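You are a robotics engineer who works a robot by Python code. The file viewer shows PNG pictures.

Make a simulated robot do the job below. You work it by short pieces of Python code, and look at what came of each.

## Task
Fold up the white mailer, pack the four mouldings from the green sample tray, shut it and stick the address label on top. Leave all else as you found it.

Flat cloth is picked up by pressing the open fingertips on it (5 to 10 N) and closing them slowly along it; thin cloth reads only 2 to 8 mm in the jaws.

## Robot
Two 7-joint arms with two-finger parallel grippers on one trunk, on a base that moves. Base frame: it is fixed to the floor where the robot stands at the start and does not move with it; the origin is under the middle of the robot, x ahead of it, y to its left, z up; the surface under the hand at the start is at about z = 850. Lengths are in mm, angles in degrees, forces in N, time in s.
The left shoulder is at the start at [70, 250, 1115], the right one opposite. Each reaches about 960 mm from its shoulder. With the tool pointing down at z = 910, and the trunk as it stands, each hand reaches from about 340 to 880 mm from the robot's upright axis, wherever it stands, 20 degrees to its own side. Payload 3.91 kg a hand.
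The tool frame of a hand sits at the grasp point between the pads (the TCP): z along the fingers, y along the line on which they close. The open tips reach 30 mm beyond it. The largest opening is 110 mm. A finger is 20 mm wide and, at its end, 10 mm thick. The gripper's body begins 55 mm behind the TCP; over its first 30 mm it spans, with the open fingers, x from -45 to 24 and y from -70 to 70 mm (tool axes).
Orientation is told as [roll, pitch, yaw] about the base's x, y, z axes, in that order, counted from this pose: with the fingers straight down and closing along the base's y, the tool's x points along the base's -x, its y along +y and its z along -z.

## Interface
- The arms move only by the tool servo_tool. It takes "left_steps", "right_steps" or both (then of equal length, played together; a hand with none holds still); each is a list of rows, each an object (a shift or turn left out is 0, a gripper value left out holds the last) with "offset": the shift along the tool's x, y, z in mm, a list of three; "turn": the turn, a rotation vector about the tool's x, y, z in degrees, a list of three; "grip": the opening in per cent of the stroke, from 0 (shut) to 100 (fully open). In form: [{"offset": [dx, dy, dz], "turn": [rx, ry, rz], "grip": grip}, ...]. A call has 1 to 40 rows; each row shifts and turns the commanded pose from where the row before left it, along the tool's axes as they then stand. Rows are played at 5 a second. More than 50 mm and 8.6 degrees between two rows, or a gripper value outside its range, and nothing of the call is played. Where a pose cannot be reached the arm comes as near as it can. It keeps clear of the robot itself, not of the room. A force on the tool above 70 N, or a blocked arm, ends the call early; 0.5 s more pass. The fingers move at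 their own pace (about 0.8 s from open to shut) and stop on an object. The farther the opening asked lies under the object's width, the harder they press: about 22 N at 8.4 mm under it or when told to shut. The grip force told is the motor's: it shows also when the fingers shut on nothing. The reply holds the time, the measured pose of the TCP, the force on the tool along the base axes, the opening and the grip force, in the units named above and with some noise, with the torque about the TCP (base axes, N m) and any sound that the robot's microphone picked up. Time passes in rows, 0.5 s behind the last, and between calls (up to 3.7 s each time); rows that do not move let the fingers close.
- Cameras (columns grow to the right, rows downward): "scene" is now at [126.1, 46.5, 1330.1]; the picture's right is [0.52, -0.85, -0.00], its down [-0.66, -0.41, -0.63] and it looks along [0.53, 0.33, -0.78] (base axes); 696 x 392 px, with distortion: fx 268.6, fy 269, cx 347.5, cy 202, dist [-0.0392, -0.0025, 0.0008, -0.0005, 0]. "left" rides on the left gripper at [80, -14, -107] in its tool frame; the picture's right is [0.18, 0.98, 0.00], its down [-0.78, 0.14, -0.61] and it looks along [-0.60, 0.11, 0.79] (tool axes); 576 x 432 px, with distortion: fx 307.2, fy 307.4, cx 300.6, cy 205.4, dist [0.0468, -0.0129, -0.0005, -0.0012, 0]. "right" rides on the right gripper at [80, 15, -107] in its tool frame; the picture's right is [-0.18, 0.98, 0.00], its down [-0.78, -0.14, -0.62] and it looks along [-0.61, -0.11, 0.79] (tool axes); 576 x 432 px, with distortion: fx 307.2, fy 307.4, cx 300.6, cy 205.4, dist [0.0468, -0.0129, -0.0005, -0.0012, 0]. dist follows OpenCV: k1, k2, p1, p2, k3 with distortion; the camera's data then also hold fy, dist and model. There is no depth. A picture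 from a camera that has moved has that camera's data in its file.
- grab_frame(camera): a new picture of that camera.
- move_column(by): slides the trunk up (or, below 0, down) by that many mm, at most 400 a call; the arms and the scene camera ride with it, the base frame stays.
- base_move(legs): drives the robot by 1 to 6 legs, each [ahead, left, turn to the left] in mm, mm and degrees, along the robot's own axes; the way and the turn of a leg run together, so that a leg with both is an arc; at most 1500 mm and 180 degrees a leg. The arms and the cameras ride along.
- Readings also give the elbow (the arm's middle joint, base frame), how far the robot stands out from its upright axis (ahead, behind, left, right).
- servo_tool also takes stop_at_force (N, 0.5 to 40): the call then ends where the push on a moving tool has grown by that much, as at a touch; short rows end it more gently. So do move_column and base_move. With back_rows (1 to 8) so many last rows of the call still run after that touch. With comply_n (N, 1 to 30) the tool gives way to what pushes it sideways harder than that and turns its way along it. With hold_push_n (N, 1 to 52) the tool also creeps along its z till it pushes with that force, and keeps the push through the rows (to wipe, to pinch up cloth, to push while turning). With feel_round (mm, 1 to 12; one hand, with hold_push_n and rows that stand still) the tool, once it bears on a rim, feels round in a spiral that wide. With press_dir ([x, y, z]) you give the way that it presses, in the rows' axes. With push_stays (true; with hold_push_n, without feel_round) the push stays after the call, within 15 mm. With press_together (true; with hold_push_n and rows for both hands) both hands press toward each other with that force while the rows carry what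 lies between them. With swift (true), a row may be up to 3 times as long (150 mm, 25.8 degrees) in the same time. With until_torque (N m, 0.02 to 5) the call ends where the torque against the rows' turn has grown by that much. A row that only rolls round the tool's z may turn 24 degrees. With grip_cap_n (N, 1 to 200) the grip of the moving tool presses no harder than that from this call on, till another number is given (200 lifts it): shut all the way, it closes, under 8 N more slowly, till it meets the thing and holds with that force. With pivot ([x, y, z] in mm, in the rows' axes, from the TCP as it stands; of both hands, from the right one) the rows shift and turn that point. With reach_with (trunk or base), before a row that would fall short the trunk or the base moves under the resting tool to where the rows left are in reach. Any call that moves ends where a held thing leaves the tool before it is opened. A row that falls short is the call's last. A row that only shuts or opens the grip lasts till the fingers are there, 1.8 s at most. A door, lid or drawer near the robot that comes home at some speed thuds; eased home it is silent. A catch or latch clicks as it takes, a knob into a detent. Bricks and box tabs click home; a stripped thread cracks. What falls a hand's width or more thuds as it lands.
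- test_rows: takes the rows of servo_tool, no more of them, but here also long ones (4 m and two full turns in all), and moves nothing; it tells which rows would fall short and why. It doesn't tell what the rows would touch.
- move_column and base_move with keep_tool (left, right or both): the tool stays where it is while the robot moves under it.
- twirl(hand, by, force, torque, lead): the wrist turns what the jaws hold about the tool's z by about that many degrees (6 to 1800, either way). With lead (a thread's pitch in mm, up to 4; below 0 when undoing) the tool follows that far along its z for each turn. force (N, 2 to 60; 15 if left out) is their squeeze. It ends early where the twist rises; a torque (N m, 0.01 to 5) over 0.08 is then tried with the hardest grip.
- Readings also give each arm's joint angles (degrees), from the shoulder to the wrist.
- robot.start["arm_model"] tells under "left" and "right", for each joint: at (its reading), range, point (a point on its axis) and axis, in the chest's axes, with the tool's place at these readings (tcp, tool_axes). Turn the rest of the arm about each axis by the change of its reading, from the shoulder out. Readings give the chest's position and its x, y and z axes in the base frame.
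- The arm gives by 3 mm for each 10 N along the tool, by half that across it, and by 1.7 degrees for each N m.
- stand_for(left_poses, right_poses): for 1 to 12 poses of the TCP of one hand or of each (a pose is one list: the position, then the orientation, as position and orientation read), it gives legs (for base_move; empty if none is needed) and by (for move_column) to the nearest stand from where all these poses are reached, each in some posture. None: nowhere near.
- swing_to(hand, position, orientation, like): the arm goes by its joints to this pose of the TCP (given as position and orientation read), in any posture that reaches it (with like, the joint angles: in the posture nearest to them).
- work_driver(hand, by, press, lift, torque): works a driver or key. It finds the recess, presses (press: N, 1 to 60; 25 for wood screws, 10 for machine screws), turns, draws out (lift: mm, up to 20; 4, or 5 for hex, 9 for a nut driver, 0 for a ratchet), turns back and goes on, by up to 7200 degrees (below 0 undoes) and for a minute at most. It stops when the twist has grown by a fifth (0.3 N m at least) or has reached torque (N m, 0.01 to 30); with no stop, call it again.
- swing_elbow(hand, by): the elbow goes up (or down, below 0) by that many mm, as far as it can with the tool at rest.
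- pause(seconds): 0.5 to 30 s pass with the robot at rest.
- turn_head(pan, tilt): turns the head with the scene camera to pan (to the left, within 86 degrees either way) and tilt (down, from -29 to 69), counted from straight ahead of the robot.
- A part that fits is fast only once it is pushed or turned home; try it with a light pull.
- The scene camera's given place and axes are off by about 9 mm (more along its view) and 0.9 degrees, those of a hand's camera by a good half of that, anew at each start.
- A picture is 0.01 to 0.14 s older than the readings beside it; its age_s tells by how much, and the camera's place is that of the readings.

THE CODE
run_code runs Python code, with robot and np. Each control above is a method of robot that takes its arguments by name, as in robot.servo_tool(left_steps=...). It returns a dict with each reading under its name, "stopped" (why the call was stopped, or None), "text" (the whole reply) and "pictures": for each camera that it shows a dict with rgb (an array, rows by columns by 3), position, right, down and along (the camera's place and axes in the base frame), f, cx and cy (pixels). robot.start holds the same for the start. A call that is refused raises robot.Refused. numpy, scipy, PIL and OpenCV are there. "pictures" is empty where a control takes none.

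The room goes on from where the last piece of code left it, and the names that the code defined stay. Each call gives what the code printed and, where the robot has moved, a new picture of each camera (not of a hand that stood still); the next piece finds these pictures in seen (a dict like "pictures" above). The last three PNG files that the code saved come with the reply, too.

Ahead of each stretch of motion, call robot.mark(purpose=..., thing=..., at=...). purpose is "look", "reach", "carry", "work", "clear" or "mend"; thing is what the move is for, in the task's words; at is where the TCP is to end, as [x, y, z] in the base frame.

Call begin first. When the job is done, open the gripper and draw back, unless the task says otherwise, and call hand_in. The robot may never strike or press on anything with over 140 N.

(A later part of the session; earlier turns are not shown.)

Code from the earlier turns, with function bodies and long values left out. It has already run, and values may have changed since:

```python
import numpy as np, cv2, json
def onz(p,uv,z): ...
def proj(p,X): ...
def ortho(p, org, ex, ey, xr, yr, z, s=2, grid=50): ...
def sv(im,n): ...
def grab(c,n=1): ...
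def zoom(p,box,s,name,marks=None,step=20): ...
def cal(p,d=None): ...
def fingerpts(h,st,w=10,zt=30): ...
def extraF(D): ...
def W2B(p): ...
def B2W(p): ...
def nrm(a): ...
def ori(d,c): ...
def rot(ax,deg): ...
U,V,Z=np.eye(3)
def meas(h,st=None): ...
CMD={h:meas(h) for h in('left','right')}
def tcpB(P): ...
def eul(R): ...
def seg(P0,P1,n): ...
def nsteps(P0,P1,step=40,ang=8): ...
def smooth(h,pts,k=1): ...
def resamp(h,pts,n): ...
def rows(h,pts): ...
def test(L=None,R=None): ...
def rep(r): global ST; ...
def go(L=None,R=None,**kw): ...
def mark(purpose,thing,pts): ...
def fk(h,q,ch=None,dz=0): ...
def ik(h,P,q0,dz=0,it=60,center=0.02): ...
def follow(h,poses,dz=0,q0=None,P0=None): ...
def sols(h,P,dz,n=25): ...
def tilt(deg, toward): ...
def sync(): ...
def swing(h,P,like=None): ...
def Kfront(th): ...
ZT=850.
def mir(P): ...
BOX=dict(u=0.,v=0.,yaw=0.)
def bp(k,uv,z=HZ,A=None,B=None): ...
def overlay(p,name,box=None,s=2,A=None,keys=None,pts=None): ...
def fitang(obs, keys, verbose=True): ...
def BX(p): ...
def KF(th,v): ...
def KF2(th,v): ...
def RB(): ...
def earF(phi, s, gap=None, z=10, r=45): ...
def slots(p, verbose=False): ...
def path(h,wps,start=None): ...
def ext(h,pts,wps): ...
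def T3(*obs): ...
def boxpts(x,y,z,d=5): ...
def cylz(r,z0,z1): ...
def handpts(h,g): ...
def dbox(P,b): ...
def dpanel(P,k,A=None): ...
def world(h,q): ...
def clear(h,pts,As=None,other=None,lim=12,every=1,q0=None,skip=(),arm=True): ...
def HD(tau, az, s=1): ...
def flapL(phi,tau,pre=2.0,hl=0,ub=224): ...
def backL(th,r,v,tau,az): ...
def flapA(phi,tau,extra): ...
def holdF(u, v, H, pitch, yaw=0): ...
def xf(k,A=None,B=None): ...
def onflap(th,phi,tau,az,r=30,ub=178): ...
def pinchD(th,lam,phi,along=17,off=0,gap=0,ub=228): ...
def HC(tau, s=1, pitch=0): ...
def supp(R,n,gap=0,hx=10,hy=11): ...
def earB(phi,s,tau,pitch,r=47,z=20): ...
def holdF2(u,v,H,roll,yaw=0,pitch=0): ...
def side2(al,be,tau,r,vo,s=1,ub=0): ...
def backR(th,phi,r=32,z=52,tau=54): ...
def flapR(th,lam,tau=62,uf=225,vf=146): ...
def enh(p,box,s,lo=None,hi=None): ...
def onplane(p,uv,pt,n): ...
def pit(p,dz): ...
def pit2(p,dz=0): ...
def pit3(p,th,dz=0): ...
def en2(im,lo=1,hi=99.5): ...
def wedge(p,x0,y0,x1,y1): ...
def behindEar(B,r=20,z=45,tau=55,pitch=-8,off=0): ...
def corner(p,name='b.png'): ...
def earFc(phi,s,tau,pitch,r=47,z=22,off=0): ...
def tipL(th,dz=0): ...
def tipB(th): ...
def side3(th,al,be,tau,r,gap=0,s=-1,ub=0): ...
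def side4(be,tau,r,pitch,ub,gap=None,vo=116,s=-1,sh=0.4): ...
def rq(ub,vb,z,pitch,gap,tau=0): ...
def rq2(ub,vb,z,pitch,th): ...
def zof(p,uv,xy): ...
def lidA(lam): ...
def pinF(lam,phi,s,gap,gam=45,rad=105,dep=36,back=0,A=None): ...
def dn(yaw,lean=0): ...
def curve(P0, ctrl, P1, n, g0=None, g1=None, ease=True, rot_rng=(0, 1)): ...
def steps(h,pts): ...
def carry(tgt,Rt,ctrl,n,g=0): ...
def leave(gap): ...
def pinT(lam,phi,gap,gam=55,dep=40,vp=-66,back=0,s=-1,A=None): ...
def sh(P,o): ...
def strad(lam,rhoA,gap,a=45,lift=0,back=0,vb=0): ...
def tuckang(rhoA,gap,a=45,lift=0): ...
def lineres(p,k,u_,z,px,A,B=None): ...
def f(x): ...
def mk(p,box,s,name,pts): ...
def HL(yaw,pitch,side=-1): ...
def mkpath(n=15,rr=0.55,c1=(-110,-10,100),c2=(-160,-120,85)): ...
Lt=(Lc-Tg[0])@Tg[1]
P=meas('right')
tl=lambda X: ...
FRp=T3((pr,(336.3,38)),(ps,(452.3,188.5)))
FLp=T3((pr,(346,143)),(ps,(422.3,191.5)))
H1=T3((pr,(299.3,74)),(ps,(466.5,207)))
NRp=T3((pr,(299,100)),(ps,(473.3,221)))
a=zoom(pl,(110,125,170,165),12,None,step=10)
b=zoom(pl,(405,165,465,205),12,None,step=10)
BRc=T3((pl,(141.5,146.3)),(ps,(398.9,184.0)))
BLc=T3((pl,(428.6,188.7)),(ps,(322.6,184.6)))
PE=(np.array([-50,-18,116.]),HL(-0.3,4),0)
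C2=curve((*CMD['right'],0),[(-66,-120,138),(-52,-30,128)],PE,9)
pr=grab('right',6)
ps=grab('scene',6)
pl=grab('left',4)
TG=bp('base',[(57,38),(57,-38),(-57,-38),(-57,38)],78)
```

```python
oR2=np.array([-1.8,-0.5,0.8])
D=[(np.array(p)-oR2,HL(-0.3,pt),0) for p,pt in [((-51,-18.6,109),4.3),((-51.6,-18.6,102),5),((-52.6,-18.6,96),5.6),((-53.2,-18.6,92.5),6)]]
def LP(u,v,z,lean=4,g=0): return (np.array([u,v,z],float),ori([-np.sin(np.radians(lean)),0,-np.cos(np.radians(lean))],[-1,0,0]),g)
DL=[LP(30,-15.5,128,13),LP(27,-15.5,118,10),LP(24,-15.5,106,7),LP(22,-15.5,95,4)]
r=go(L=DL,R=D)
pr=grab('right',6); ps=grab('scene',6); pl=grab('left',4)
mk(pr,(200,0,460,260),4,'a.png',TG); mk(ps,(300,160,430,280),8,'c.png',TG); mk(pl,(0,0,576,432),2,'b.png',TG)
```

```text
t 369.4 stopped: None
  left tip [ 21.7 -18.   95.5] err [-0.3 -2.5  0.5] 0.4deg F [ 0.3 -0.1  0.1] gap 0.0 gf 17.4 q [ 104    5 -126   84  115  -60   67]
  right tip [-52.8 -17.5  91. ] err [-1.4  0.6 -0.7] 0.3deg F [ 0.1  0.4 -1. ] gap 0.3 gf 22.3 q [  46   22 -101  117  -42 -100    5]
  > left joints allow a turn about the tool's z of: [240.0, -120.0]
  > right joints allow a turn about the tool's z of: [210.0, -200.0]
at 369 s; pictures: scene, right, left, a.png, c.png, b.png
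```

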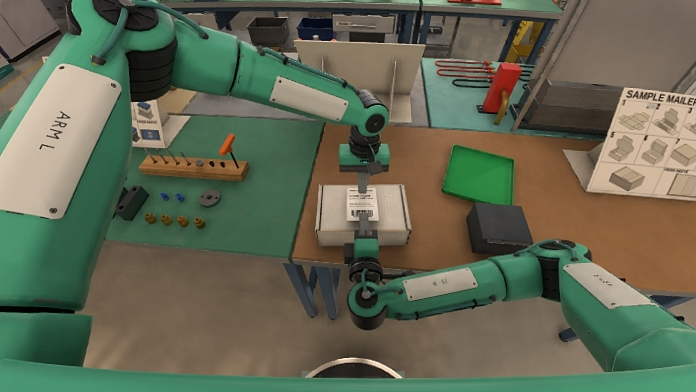

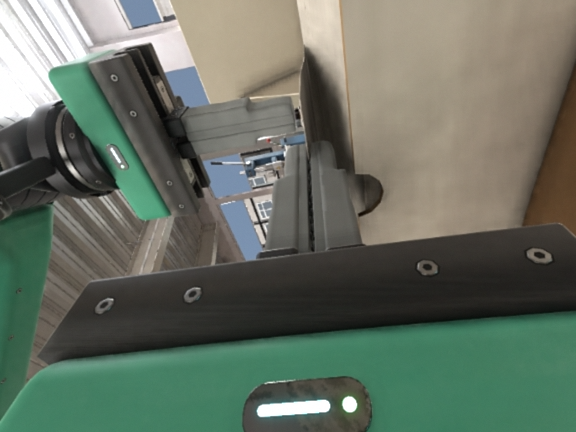

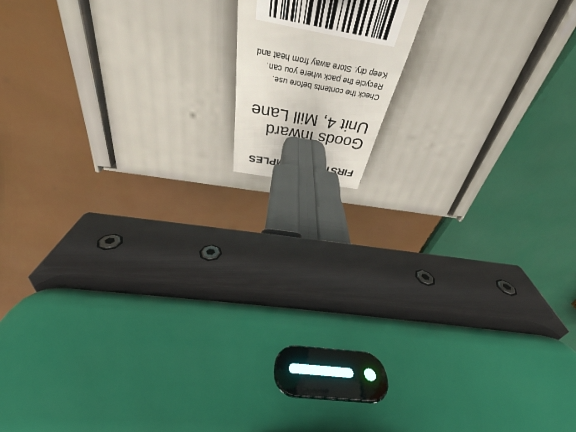

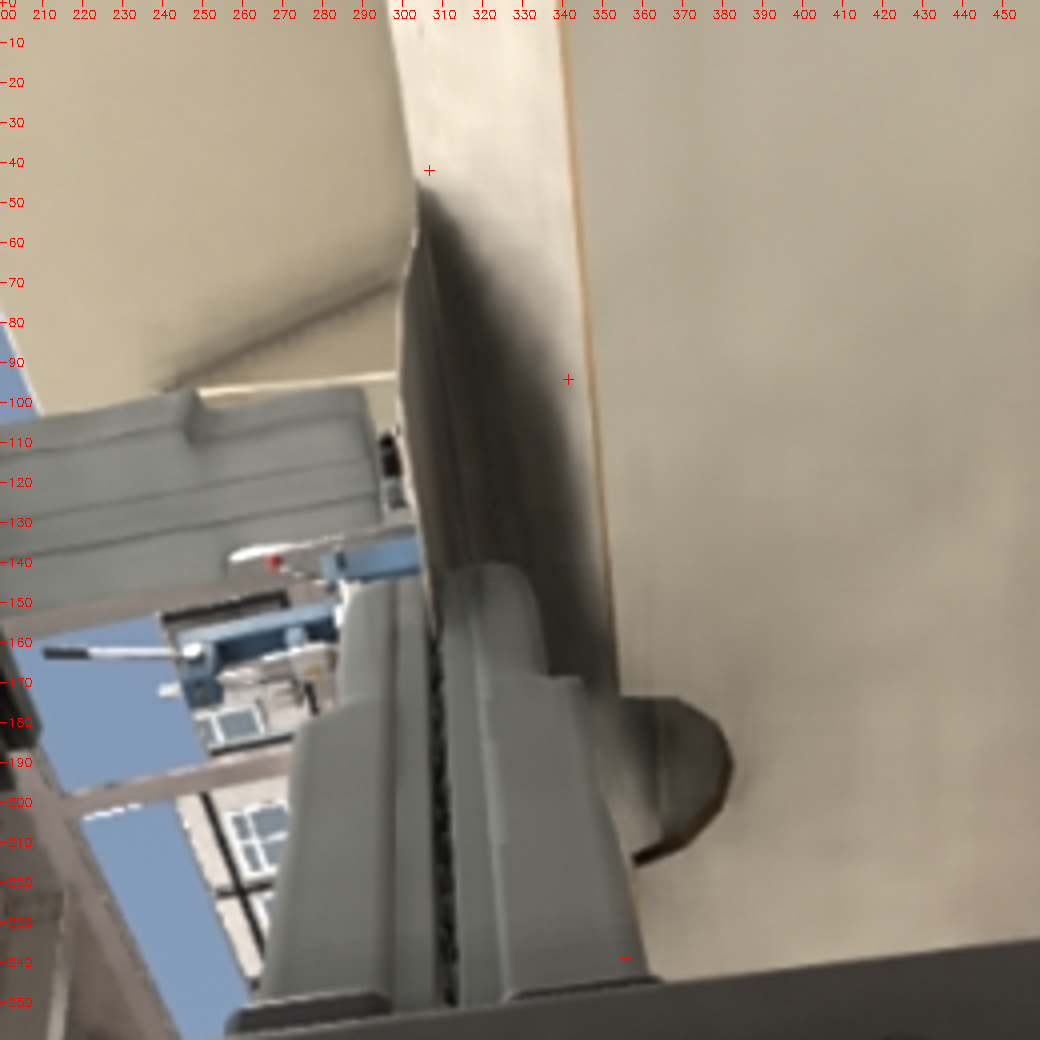

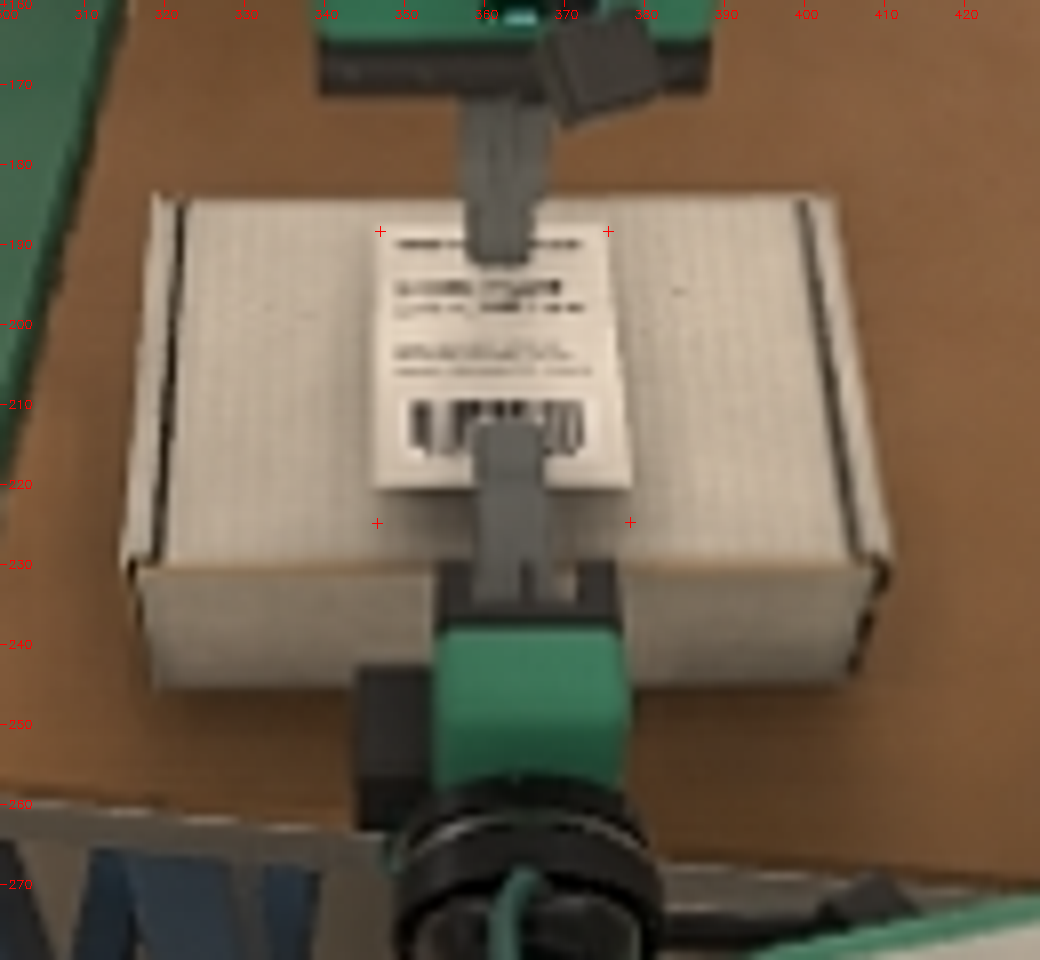

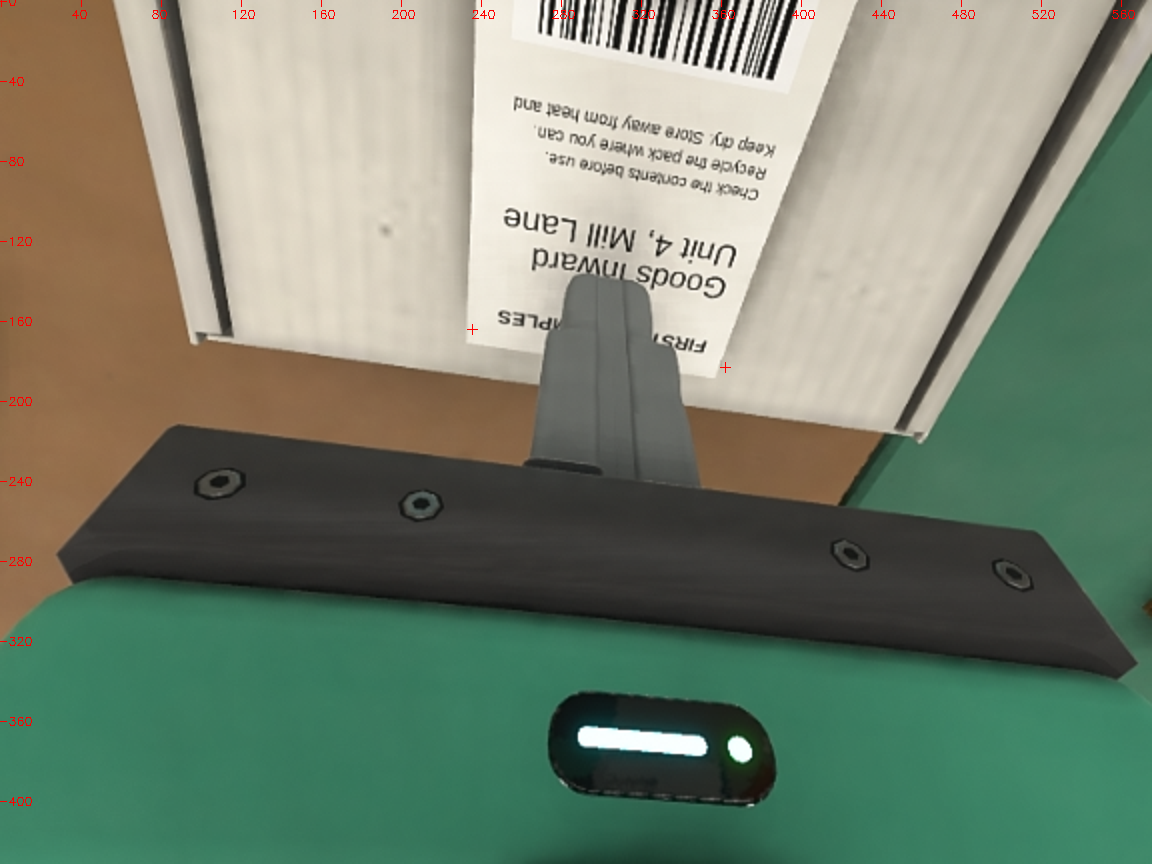

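```python
Pp=[LP(22.5,-14.5,z) for z in (87,82,79.5,77.5,76,74.5,73)]
mark('work','address label',[LP(22.5,-16,77)])
r=go(L=Pp,stop_at_force=4)
pr=grab('right',6); pl=grab('left',4)
mk(pr,(200,0,460,260),4,'a.png',TG); mk(pl,(0,0,576,432),2,'b.png',TG)
```

```text
t 371.1 stopped: stopped in row 5 (left hand): the force on the tool changed by as much as was asked; the commanded pose now lies on the row's line, as far along as the tool got
  left tip [ 21.  -15.1  78.5] err [-1.5 -0.6  5.5] 0.4deg F [-0.7  0.  -0.2] gap 0.0 gf 17.2 q [ 103    5 -126   84  113  -59   67]
  right tip [-52.6 -17.6  91.1] err [-1.2  0.5 -0.6] 0.2deg F [ 0.9  0.4 -1. ] gap 0.3 gf 22.0 q [  46   22 -101  117  -42 -100    5]
  > left joints allow a turn about the tool's z of: [240.0, -120.0]
  > stopped in row 5 (left hand): the force on the tool changed by as much as was asked; the commanded pose now lies on the row's line, as far along as the tool got
at 371 s; pictures: scene, left, a.png, b.png
```

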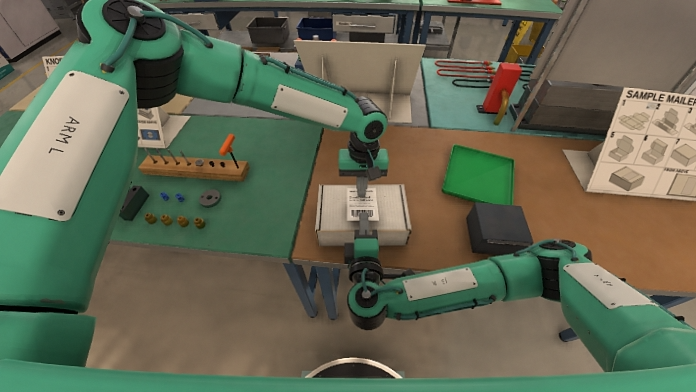

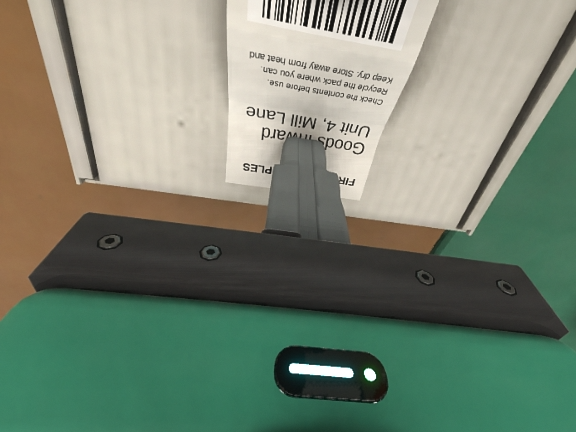

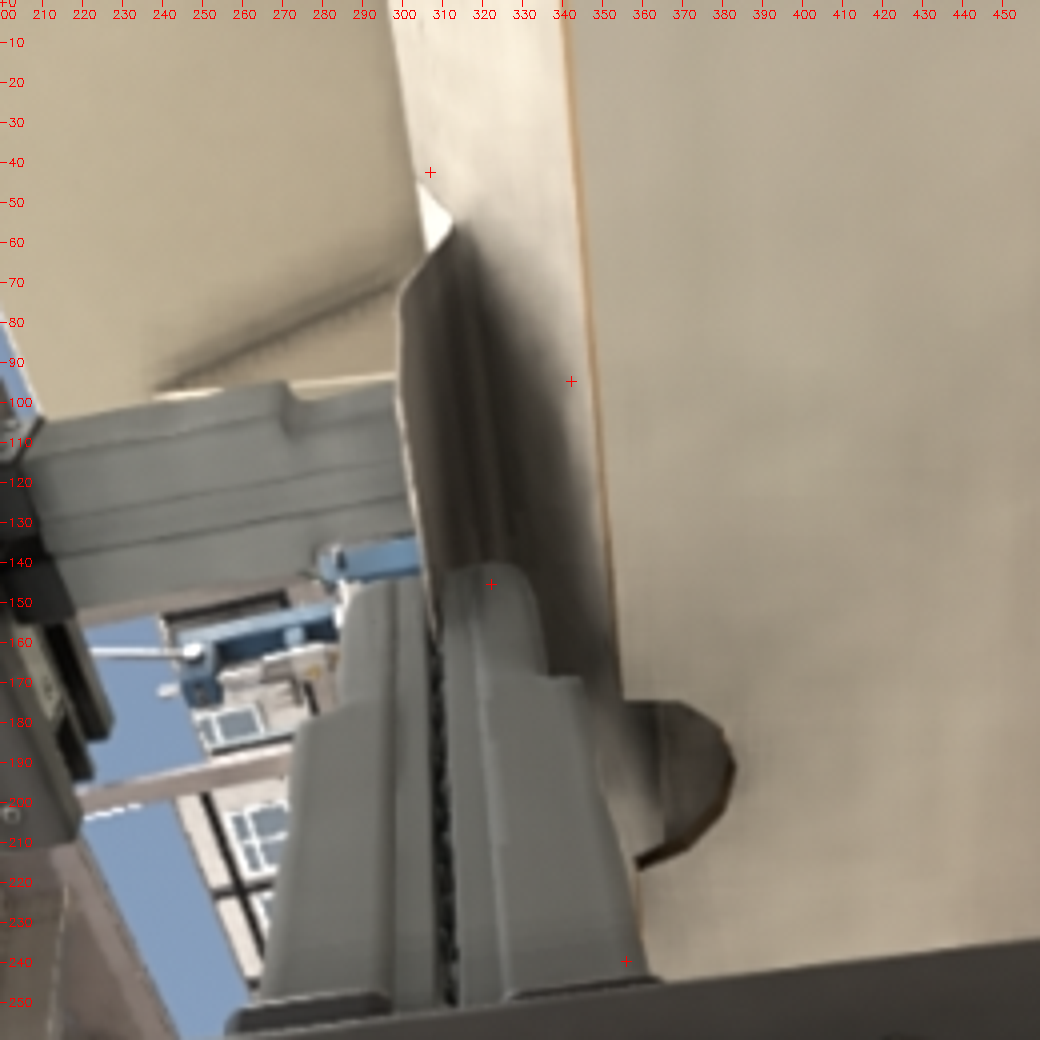

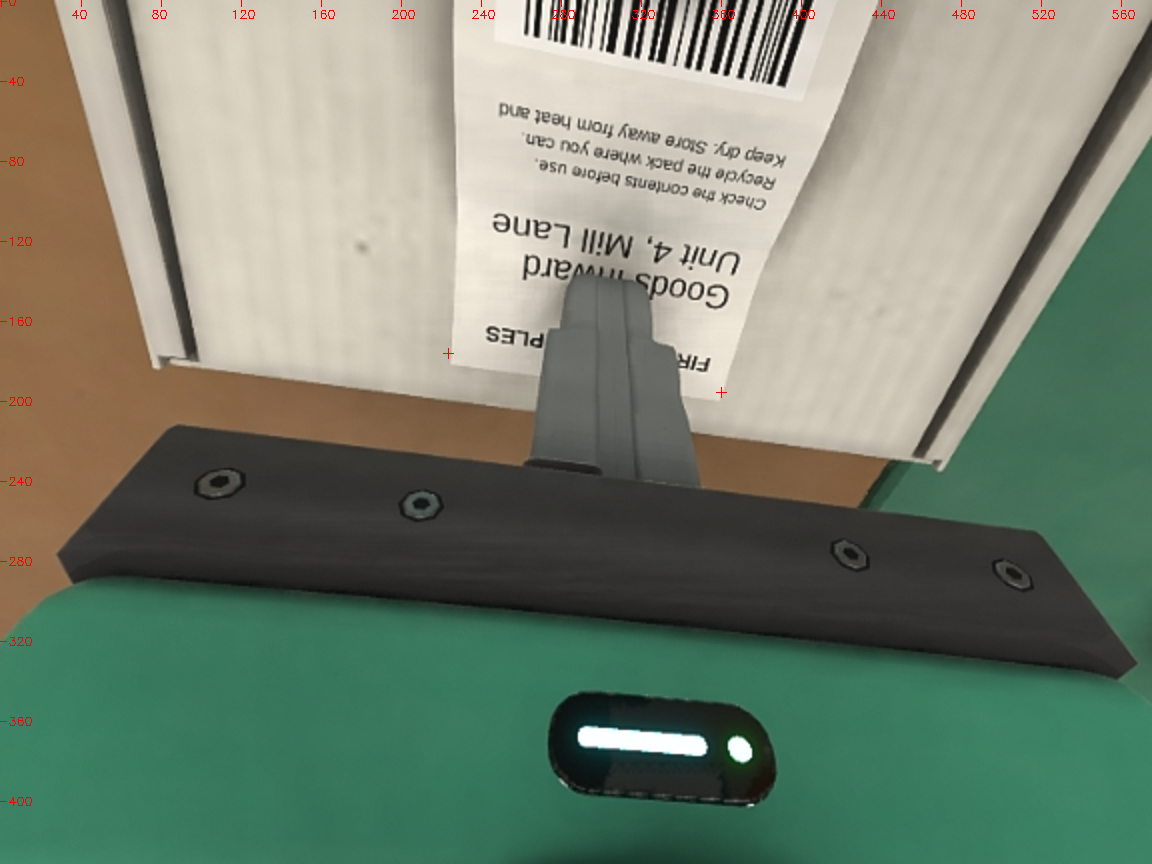

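```python
r=go(L=[(*CMD['left'],0)]*4,hold_push_n=6,push_stays=True)
p0,R0_=CMD['right'];zz=R0_[:,2]
REL=[(p0+[0,0,3],R0_,7),(p0+[0,0,4]-4*zz,R0_,7),(p0+[0,0,3]-14*zz,R0_,7),(p0+[0,0,2]-28*zz,R0_,7),(p0+[0,0,2]-45*zz,R0_,7),(p0+[0,0,2]-58*zz,R0_,7)]
mark('clear','address label',REL)
r=go(R=REL)
pr=grab('right',6); ps=grab('scene',6); pl=grab('left',4)
mk(pr,(200,0,460,260),4,'a.png',TG); mk(ps,(300,160,430,280),8,'c.png',TG); mk(pl,(0,0,576,432),2,'b.png',TG)
```

```text
t 372.1 stopped: None
  left tip [ 21.  -15.5  78.4] err [-0.  -0.4 -0.1] 0.1deg F [-1.5  1.6  6.9] gap 0.0 gf 17.0 q [ 102    5 -126   84  113  -60   67]
  right tip [-52.6 -17.5  91.1] err [-1.2  0.6 -0.6] 0.3deg F [ 0.8 -0.8 -0.4] gap 0.3 gf 22.1 q [  46   22 -101  117  -42 -100    5]
  > left_mean force: [-2.15, 0.34, 5.72]
  > left_still pressing with: 6
  > right_mean force: [1.41, 0.29, -0.16]
  > left joints allow a turn about the tool's z of: [240.0, -120.0]
t 373.8 stopped: None
  left tip [ 21.1 -15.7  78.4] err [ 0.1 -0.2 -0. ] 0.4deg F [-1.2 -0.8  6.8] gap 0.0 gf 17.0 q [ 102    5 -126   84  113  -59   67]
  right tip [-109.2  -16.4   99.7] err [-0.1  1.4 -0. ] 0.2deg F [-0.7 -1.   0.4] gap 8.2 gf 0.0 q [ 34  23 -95 122 -53 -99  -5]
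  > left_still pressing with: 6
  > right joints allow a turn about the tool's z of: [200.0, -180.0]
at 374 s; pictures: scene, right, a.png, c.png, b.png
```

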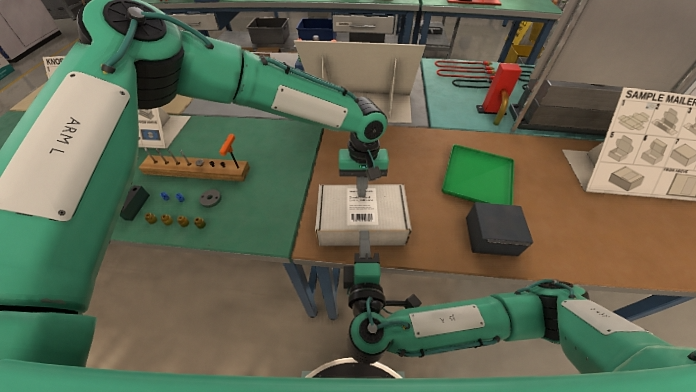

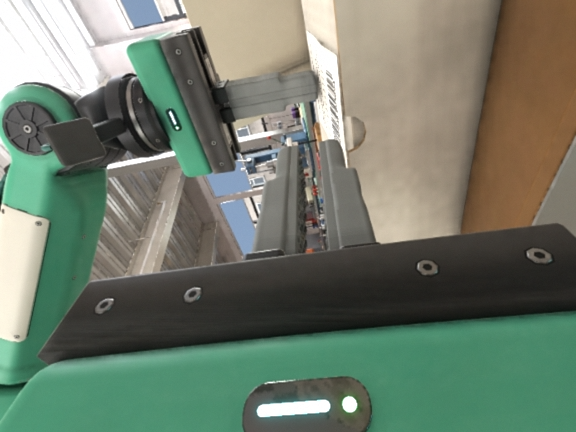

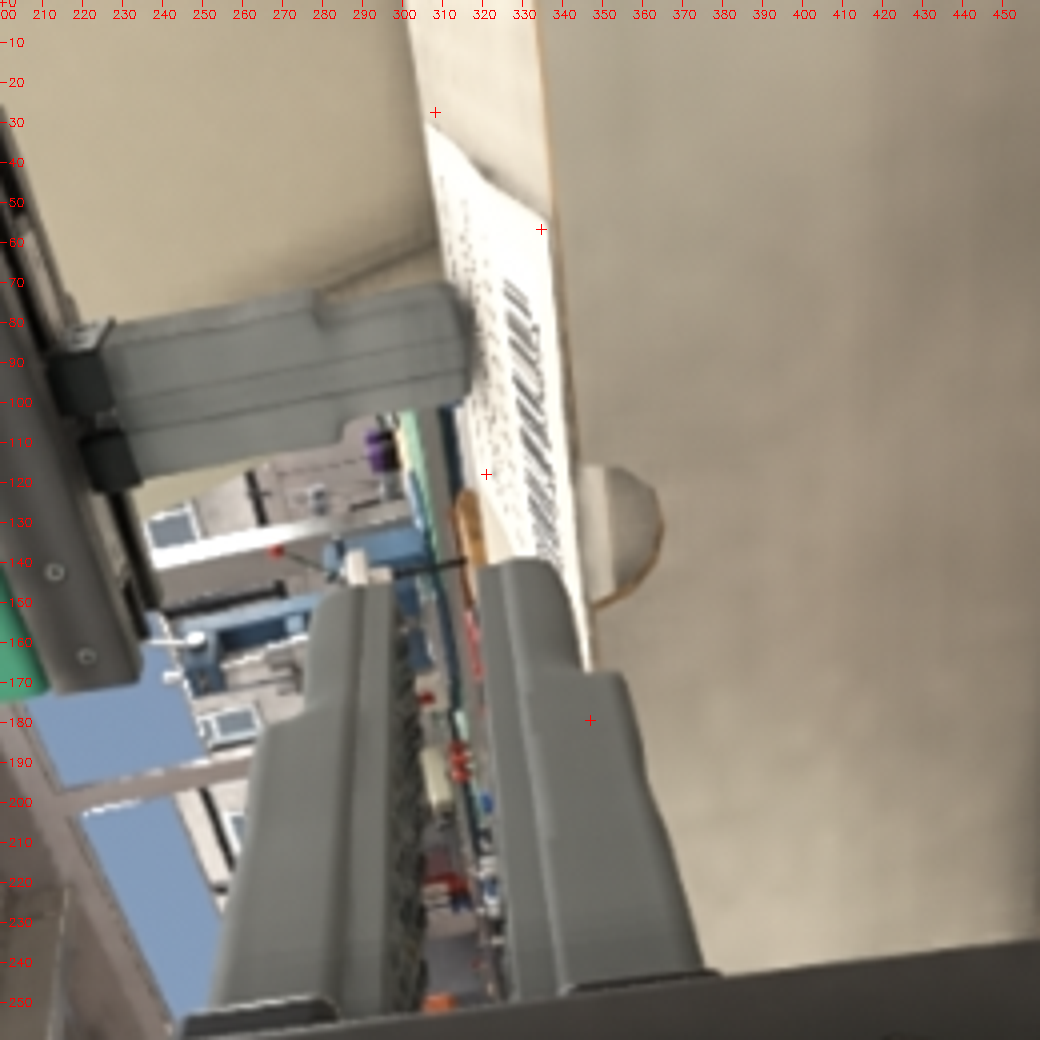

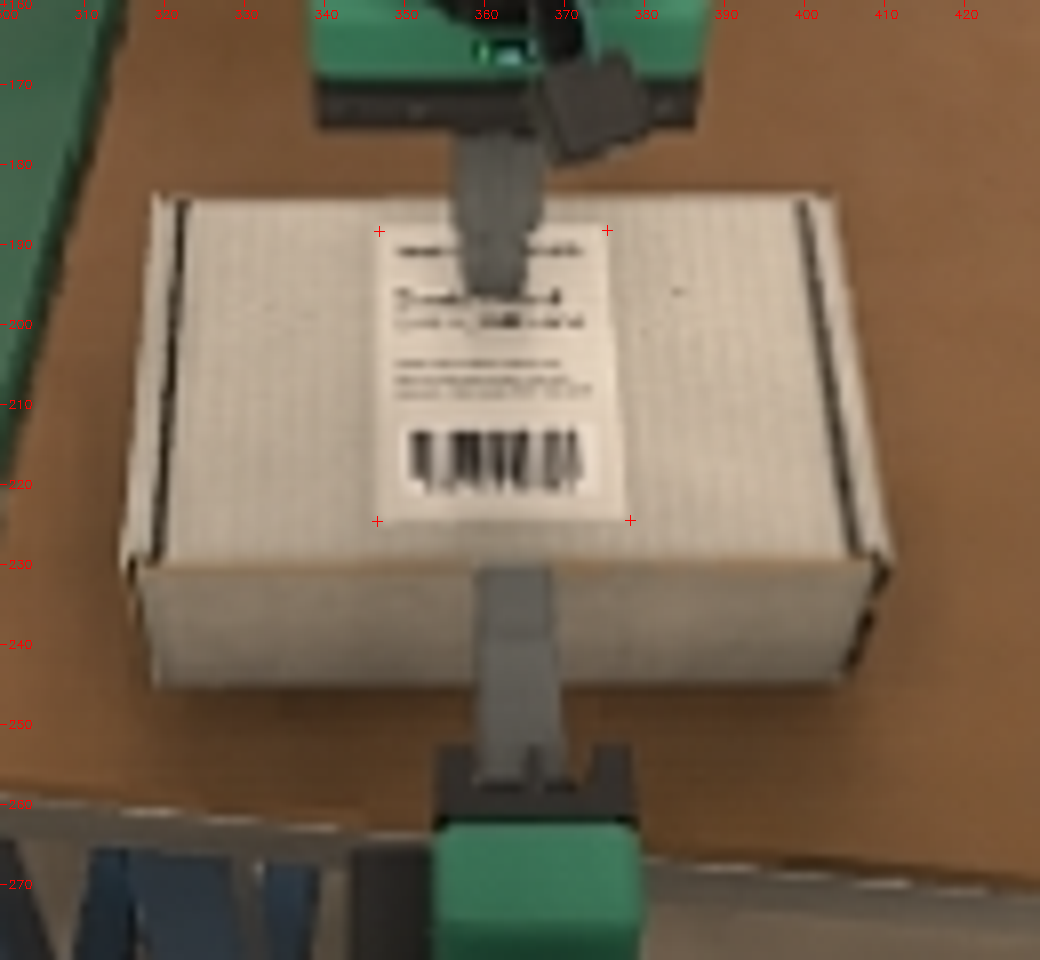

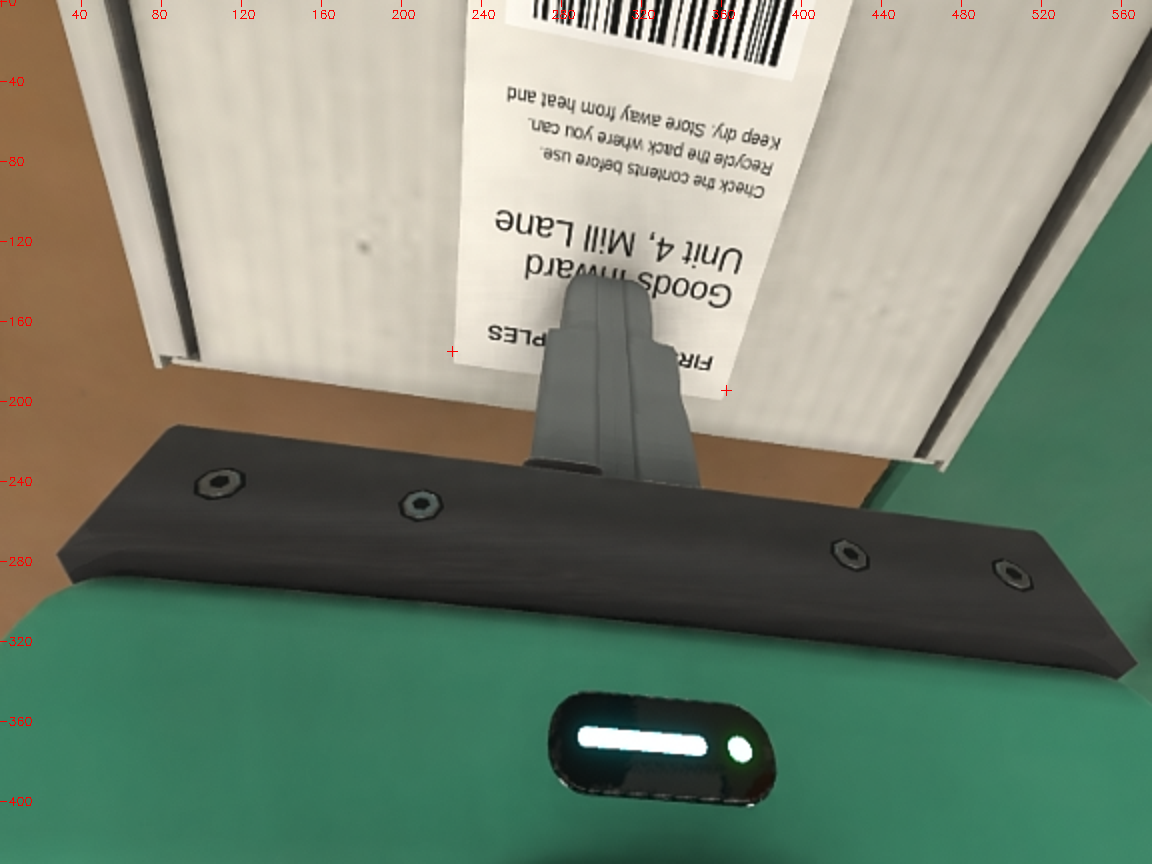

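```python
sync()
H1=[LP(20,-15.5,86),LP(4,-15.5,91),LP(-12,-15.5,87),LP(-14.5,-15.5,81),LP(-14.5,-15.5,78)]
mark('work','address label',[LP(-14.5,-15.5,76)])
r=go(L=H1)
r=go(L=[(*CMD['left'],0)]*7,hold_push_n=6)
pr=grab('right',6); pl=grab('left',4)
mk(pr,(260,0,420,200),5,'a.png',TG); mk(pl,(0,0,576,432),2,'b.png',TG)
```

```text
t 375.1 stopped: None
  left tip [-13.2 -14.4  76.2] err [ 1.3  1.1 -1.8] 0.2deg F [-0.5  1.4  5. ] gap 0.0 gf 16.8 q [ 104    6 -127   90  111  -57   73]
  right tip [-111.1  -15.9   99.1] err [-2.   0.5 -0.6] 0.1deg F [-0.  -0.1 -0.6] gap 8.2 gf 0.1 q [ 34  23 -95 122 -54 -99  -5]
  > left joints allow a turn about the tool's z of: [240.0, -110.0]
t 376.7 stopped: None
  left tip [-13.2 -14.4  76.2] err [ 1.3  1.1 -1.8] 0.2deg F [-0.2  1.4  5.8] gap 0.0 gf 17.7 q [ 104    6 -127   90  111  -57   73]
  right tip [-110.8  -15.9   98.9] err [-1.7  0.5 -0.8] 0.1deg F [-0.5 -0.7  0. ] gap 8.2 gf 0.1 q [ 34  23 -95 122 -54 -99  -5]
  > left_mean force: [-1.5, 0.6, 6.01]
  > right_mean force: [0.07, 0.01, -0.01]
  > left joints allow a turn about the tool's z of: [240.0, -110.0]
at 377 s; pictures: scene, left, a.png, b.png
```

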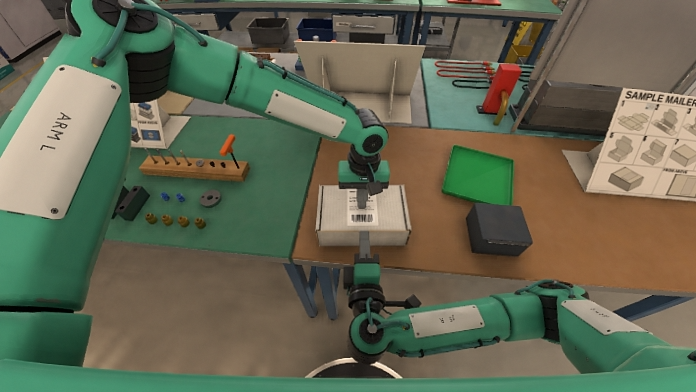

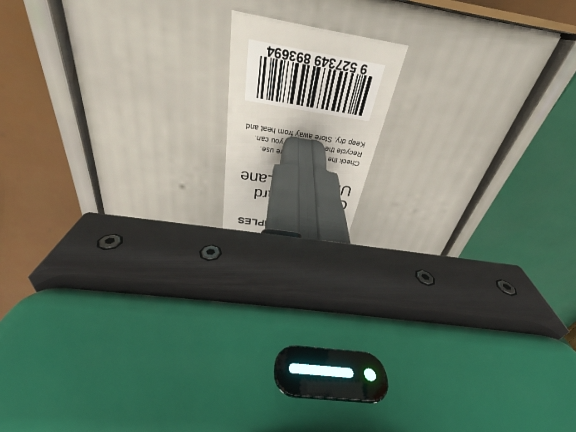

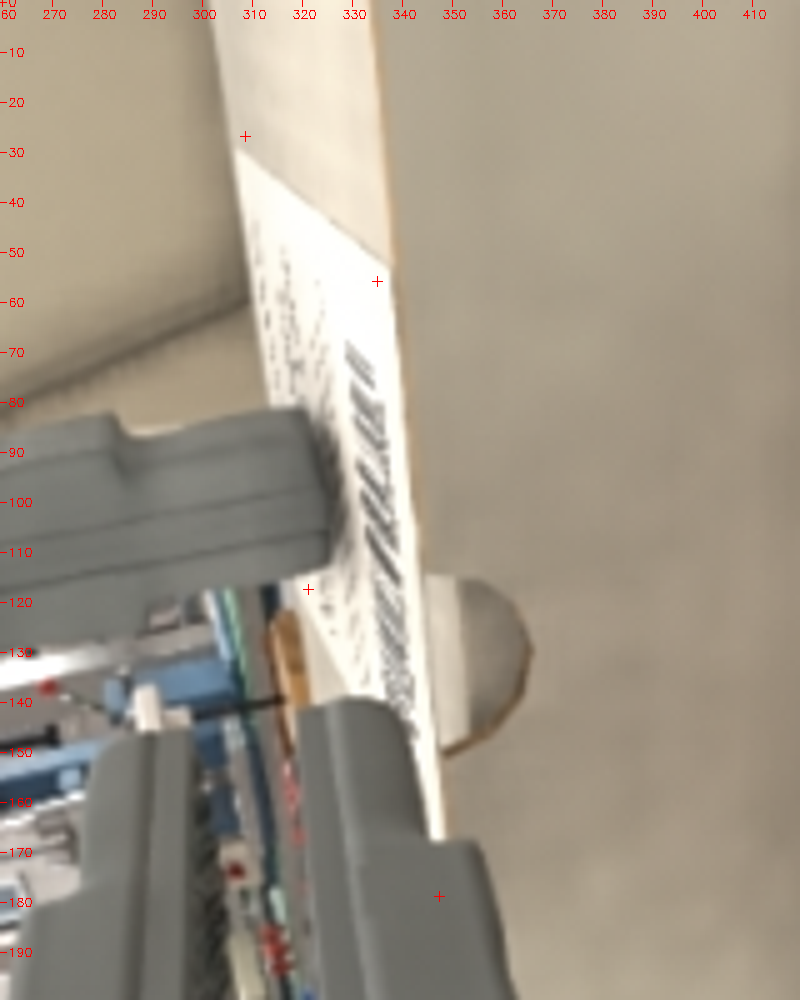

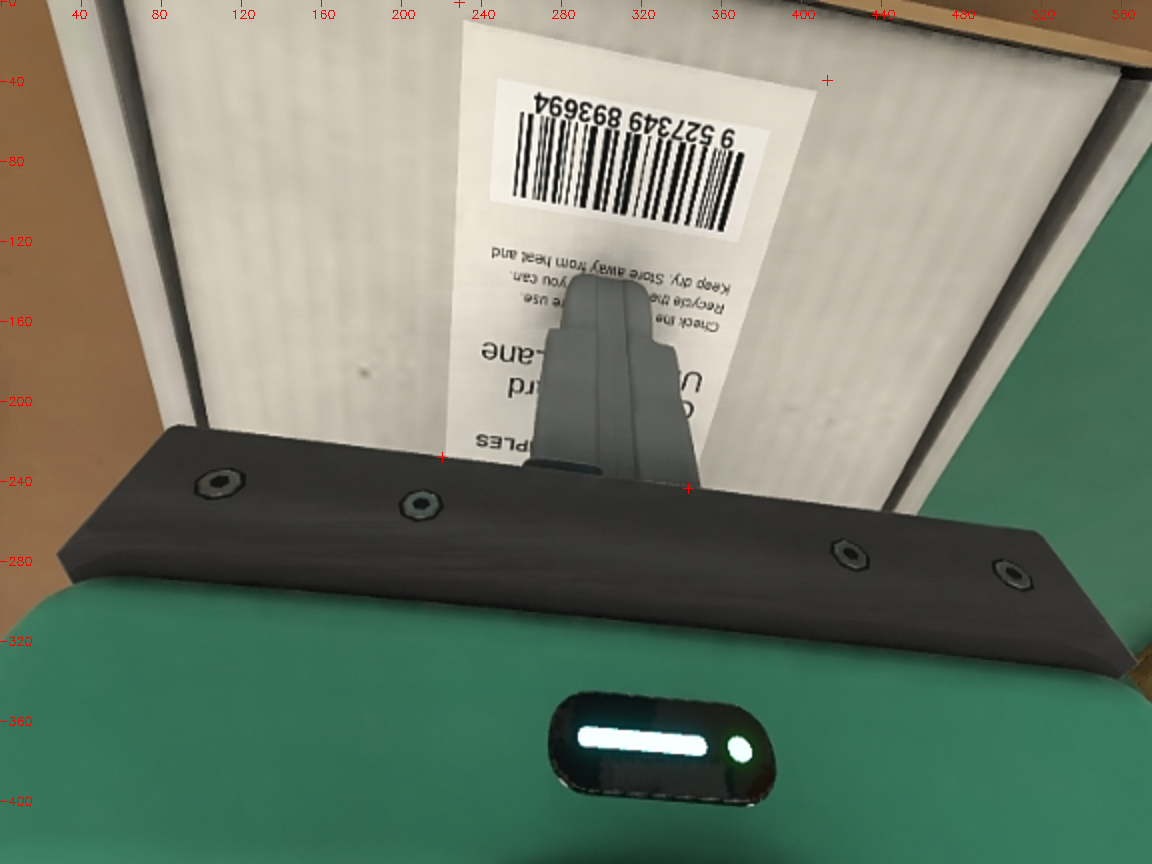

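```python
sync()
H2=[LP(-16,-15.5,85),LP(-33,-15.5,90),LP(-50,-15.5,86),LP(-53,-15.5,81),LP(-53,-15.5,78)]
clear('left',H2,every=4,skip=('lid',))
mark('work','address label',[LP(-53,-15.5,74.5)])
r=go(L=H2)
r=go(L=[(*CMD['left'],0)]*8,hold_push_n=6)
pr=grab('right',6); pl=grab('left',4)
mk(pr,(260,0,420,200),5,'a.png',TG); mk(pl,(0,0,576,432),2,'b.png',TG)
```

```text
0 [-16. -16.  85.] q[ 104    7 -126   91  110  -58   73] m21 e0 
4 [-53. -16.  78.] q[ 102    9 -123   97  104  -59   80] m24 e0 
t 378.0 stopped: None
  left tip [-54.  -17.3  77. ] err [-1.  -1.8 -1. ] 0.2deg F [ 0.8 -0.4 -0.6] gap 0.0 gf 17.6 q [ 106    6 -128   98  109  -54   79]
  right tip [-109.3  -16.   100.1] err [ 1.6 -0.1  1.2] 0.0deg F [-0.4 -0.   0.6] gap 8.2 gf 0.0 q [ 34  23 -95 122 -54 -99  -5]
  > left joints allow a turn about the tool's z of: [250.0, -110.0]
t 379.8 stopped: None
  left tip [-54.4 -16.1  75.9] err [-1.4 -0.6 -2.1] 0.2deg F [-1.3  1.1  4.1] gap 0.0 gf 17.5 q [ 106    6 -128   98  108  -54   80]
  right tip [-109.5  -15.9  100.1] err [1.3 0.1 1.2] 0.0deg F [-1.  -0.5 -0.6] gap 8.2 gf 0.0 q [ 34  23 -95 122 -54 -99  -5]
  > left_mean force: [-1.42, 0.73, 5.85]
  > right_mean force: [-0.01, -0.07, 0.1]
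  > left joints allow a turn about the tool's z of: [250.0, -110.0]
at 380 s; pictures: scene, left, a.png, b.png
```

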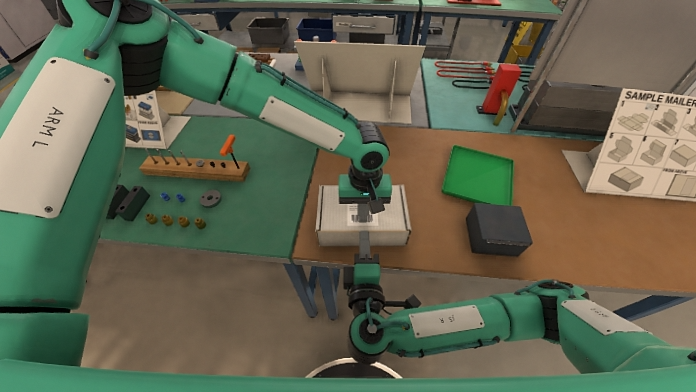

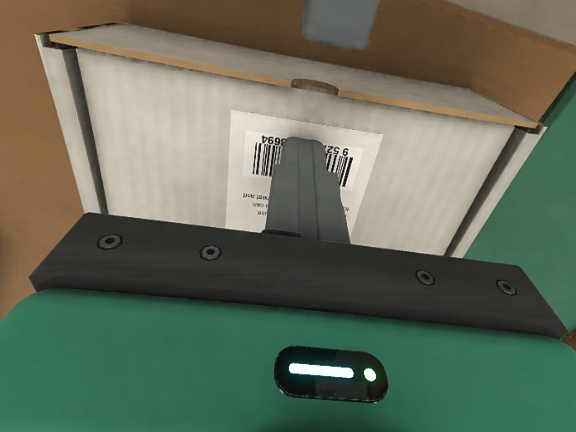

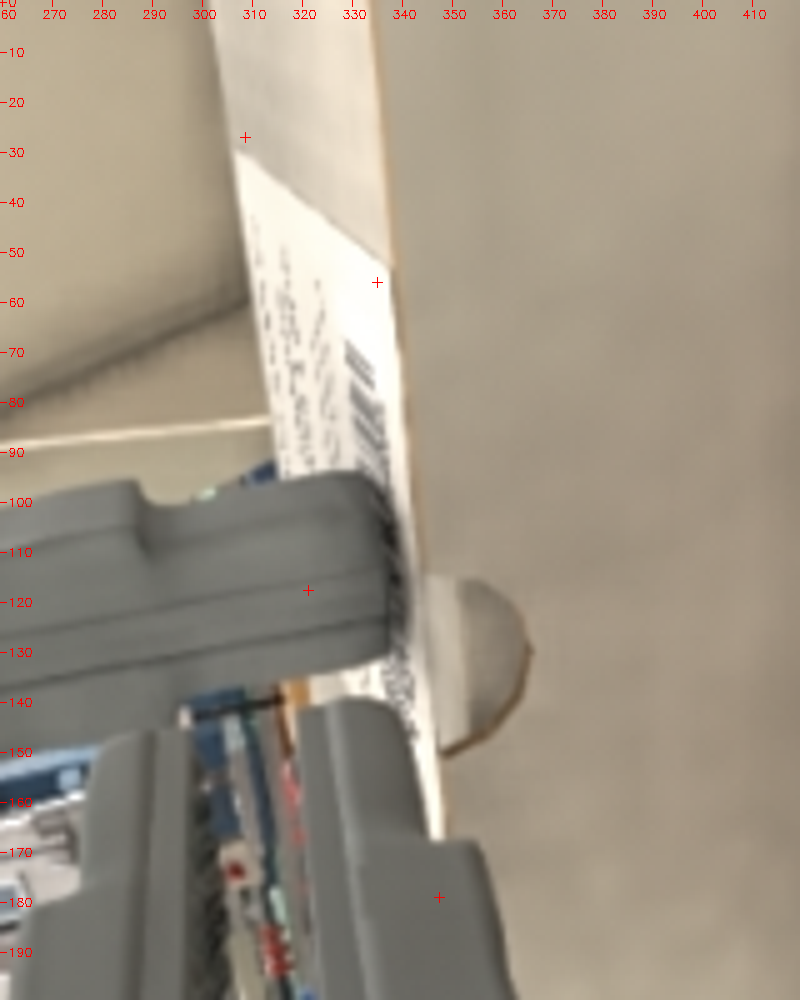

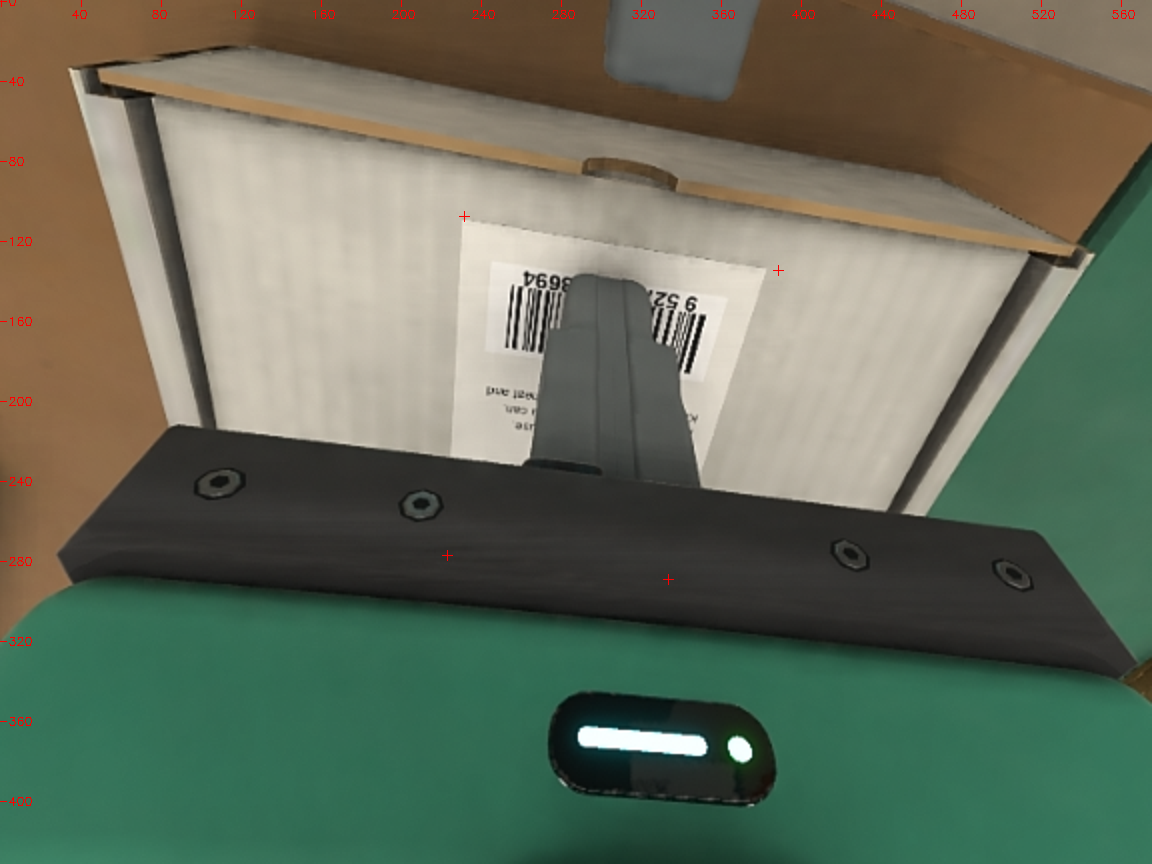

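```python
plA=grab('left',8); psA=grab('scene',8)
p0,R0_=CMD['left']
RB_=[(p0+np.array([0,d,0.]),R0_,0) for d in (1.5,3,4.5,6,6,6)]
mark('work','address label',RB_)
r=go(L=RB_,hold_push_n=7)
plB=grab('left',8); psB=grab('scene',8)
a=zoom(plA,(20,20,560,220),2,None,step=40);b=zoom(plB,(20,20,560,220),2,None,step=40);sv(np.vstack([a,b]),'b.png')
def edges(p,z=75):
    o=ortho(cal(p),np.array([0,0,0.]),U,V,(-70,-66),(-135,105),ZT+z,4,0) if False else None
    out=[]
    vs=np.arange(-140,110,0.1);g=p['rgb'].astype(float).mean(2)
    prof=0
    for u in (-70,-69,-68,-67,-66):
        uv=proj(cal(p),W2B(np.c_[np.full(len(vs),u),vs,np.full(len(vs),z)]));prof=prof+cv2.remap(g.astype('f4'),uv[:,0].astype('f4')[None],uv[:,1].astype('f4')[None],cv2.INTER_LINEAR)[0]
    d=np.gradient(cv2.GaussianBlur(prof[None],(0,0),4)[0])
    for lo,hi,sg in [(-124,-112,1),(-62,-46,1),(14,32,-1),(80,96,-1)]:
        m=(vs>lo)&(vs<hi);out.append(vs[m][np.argmax(sg*d[m])])
    return np.round(out,1)
eA,eB=edges(plA),edges(plB);print(eA,np.diff(eA));print(eB,np.diff(eB))
```

```text
t 381.2 stopped: None
  left tip [-52.8 -12.2  76.6] err [ 1.7 -2.2  0.7] 0.3deg F [ 0.5 -2.7  6.8] gap 0.0 gf 17.4 q [ 106    6 -128   98  108  -53   79]
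  right tip [-109.5  -16.5  100.1] err [ 1.3 -0.5  1.2] 0.0deg F [ 0.2 -0.5 -0.2] gap 8.2 gf 0.1 q [ 34  23 -95 122 -54 -99  -5]
  > left_mean force: [1.57, -2.66, 6.54]
  > right_mean force: [0.09, -0.55, -0.16]
  > left joints allow a turn about the tool's z of: [250.0, -110.0]
[-118.7  -54.7   20.4   83.2] [64.  75.1 62.8]
[-117.5  -53.5   21.8   84.6] [64.  75.3 62.8]
at 381 s; pictures: scene, left, b.png
```

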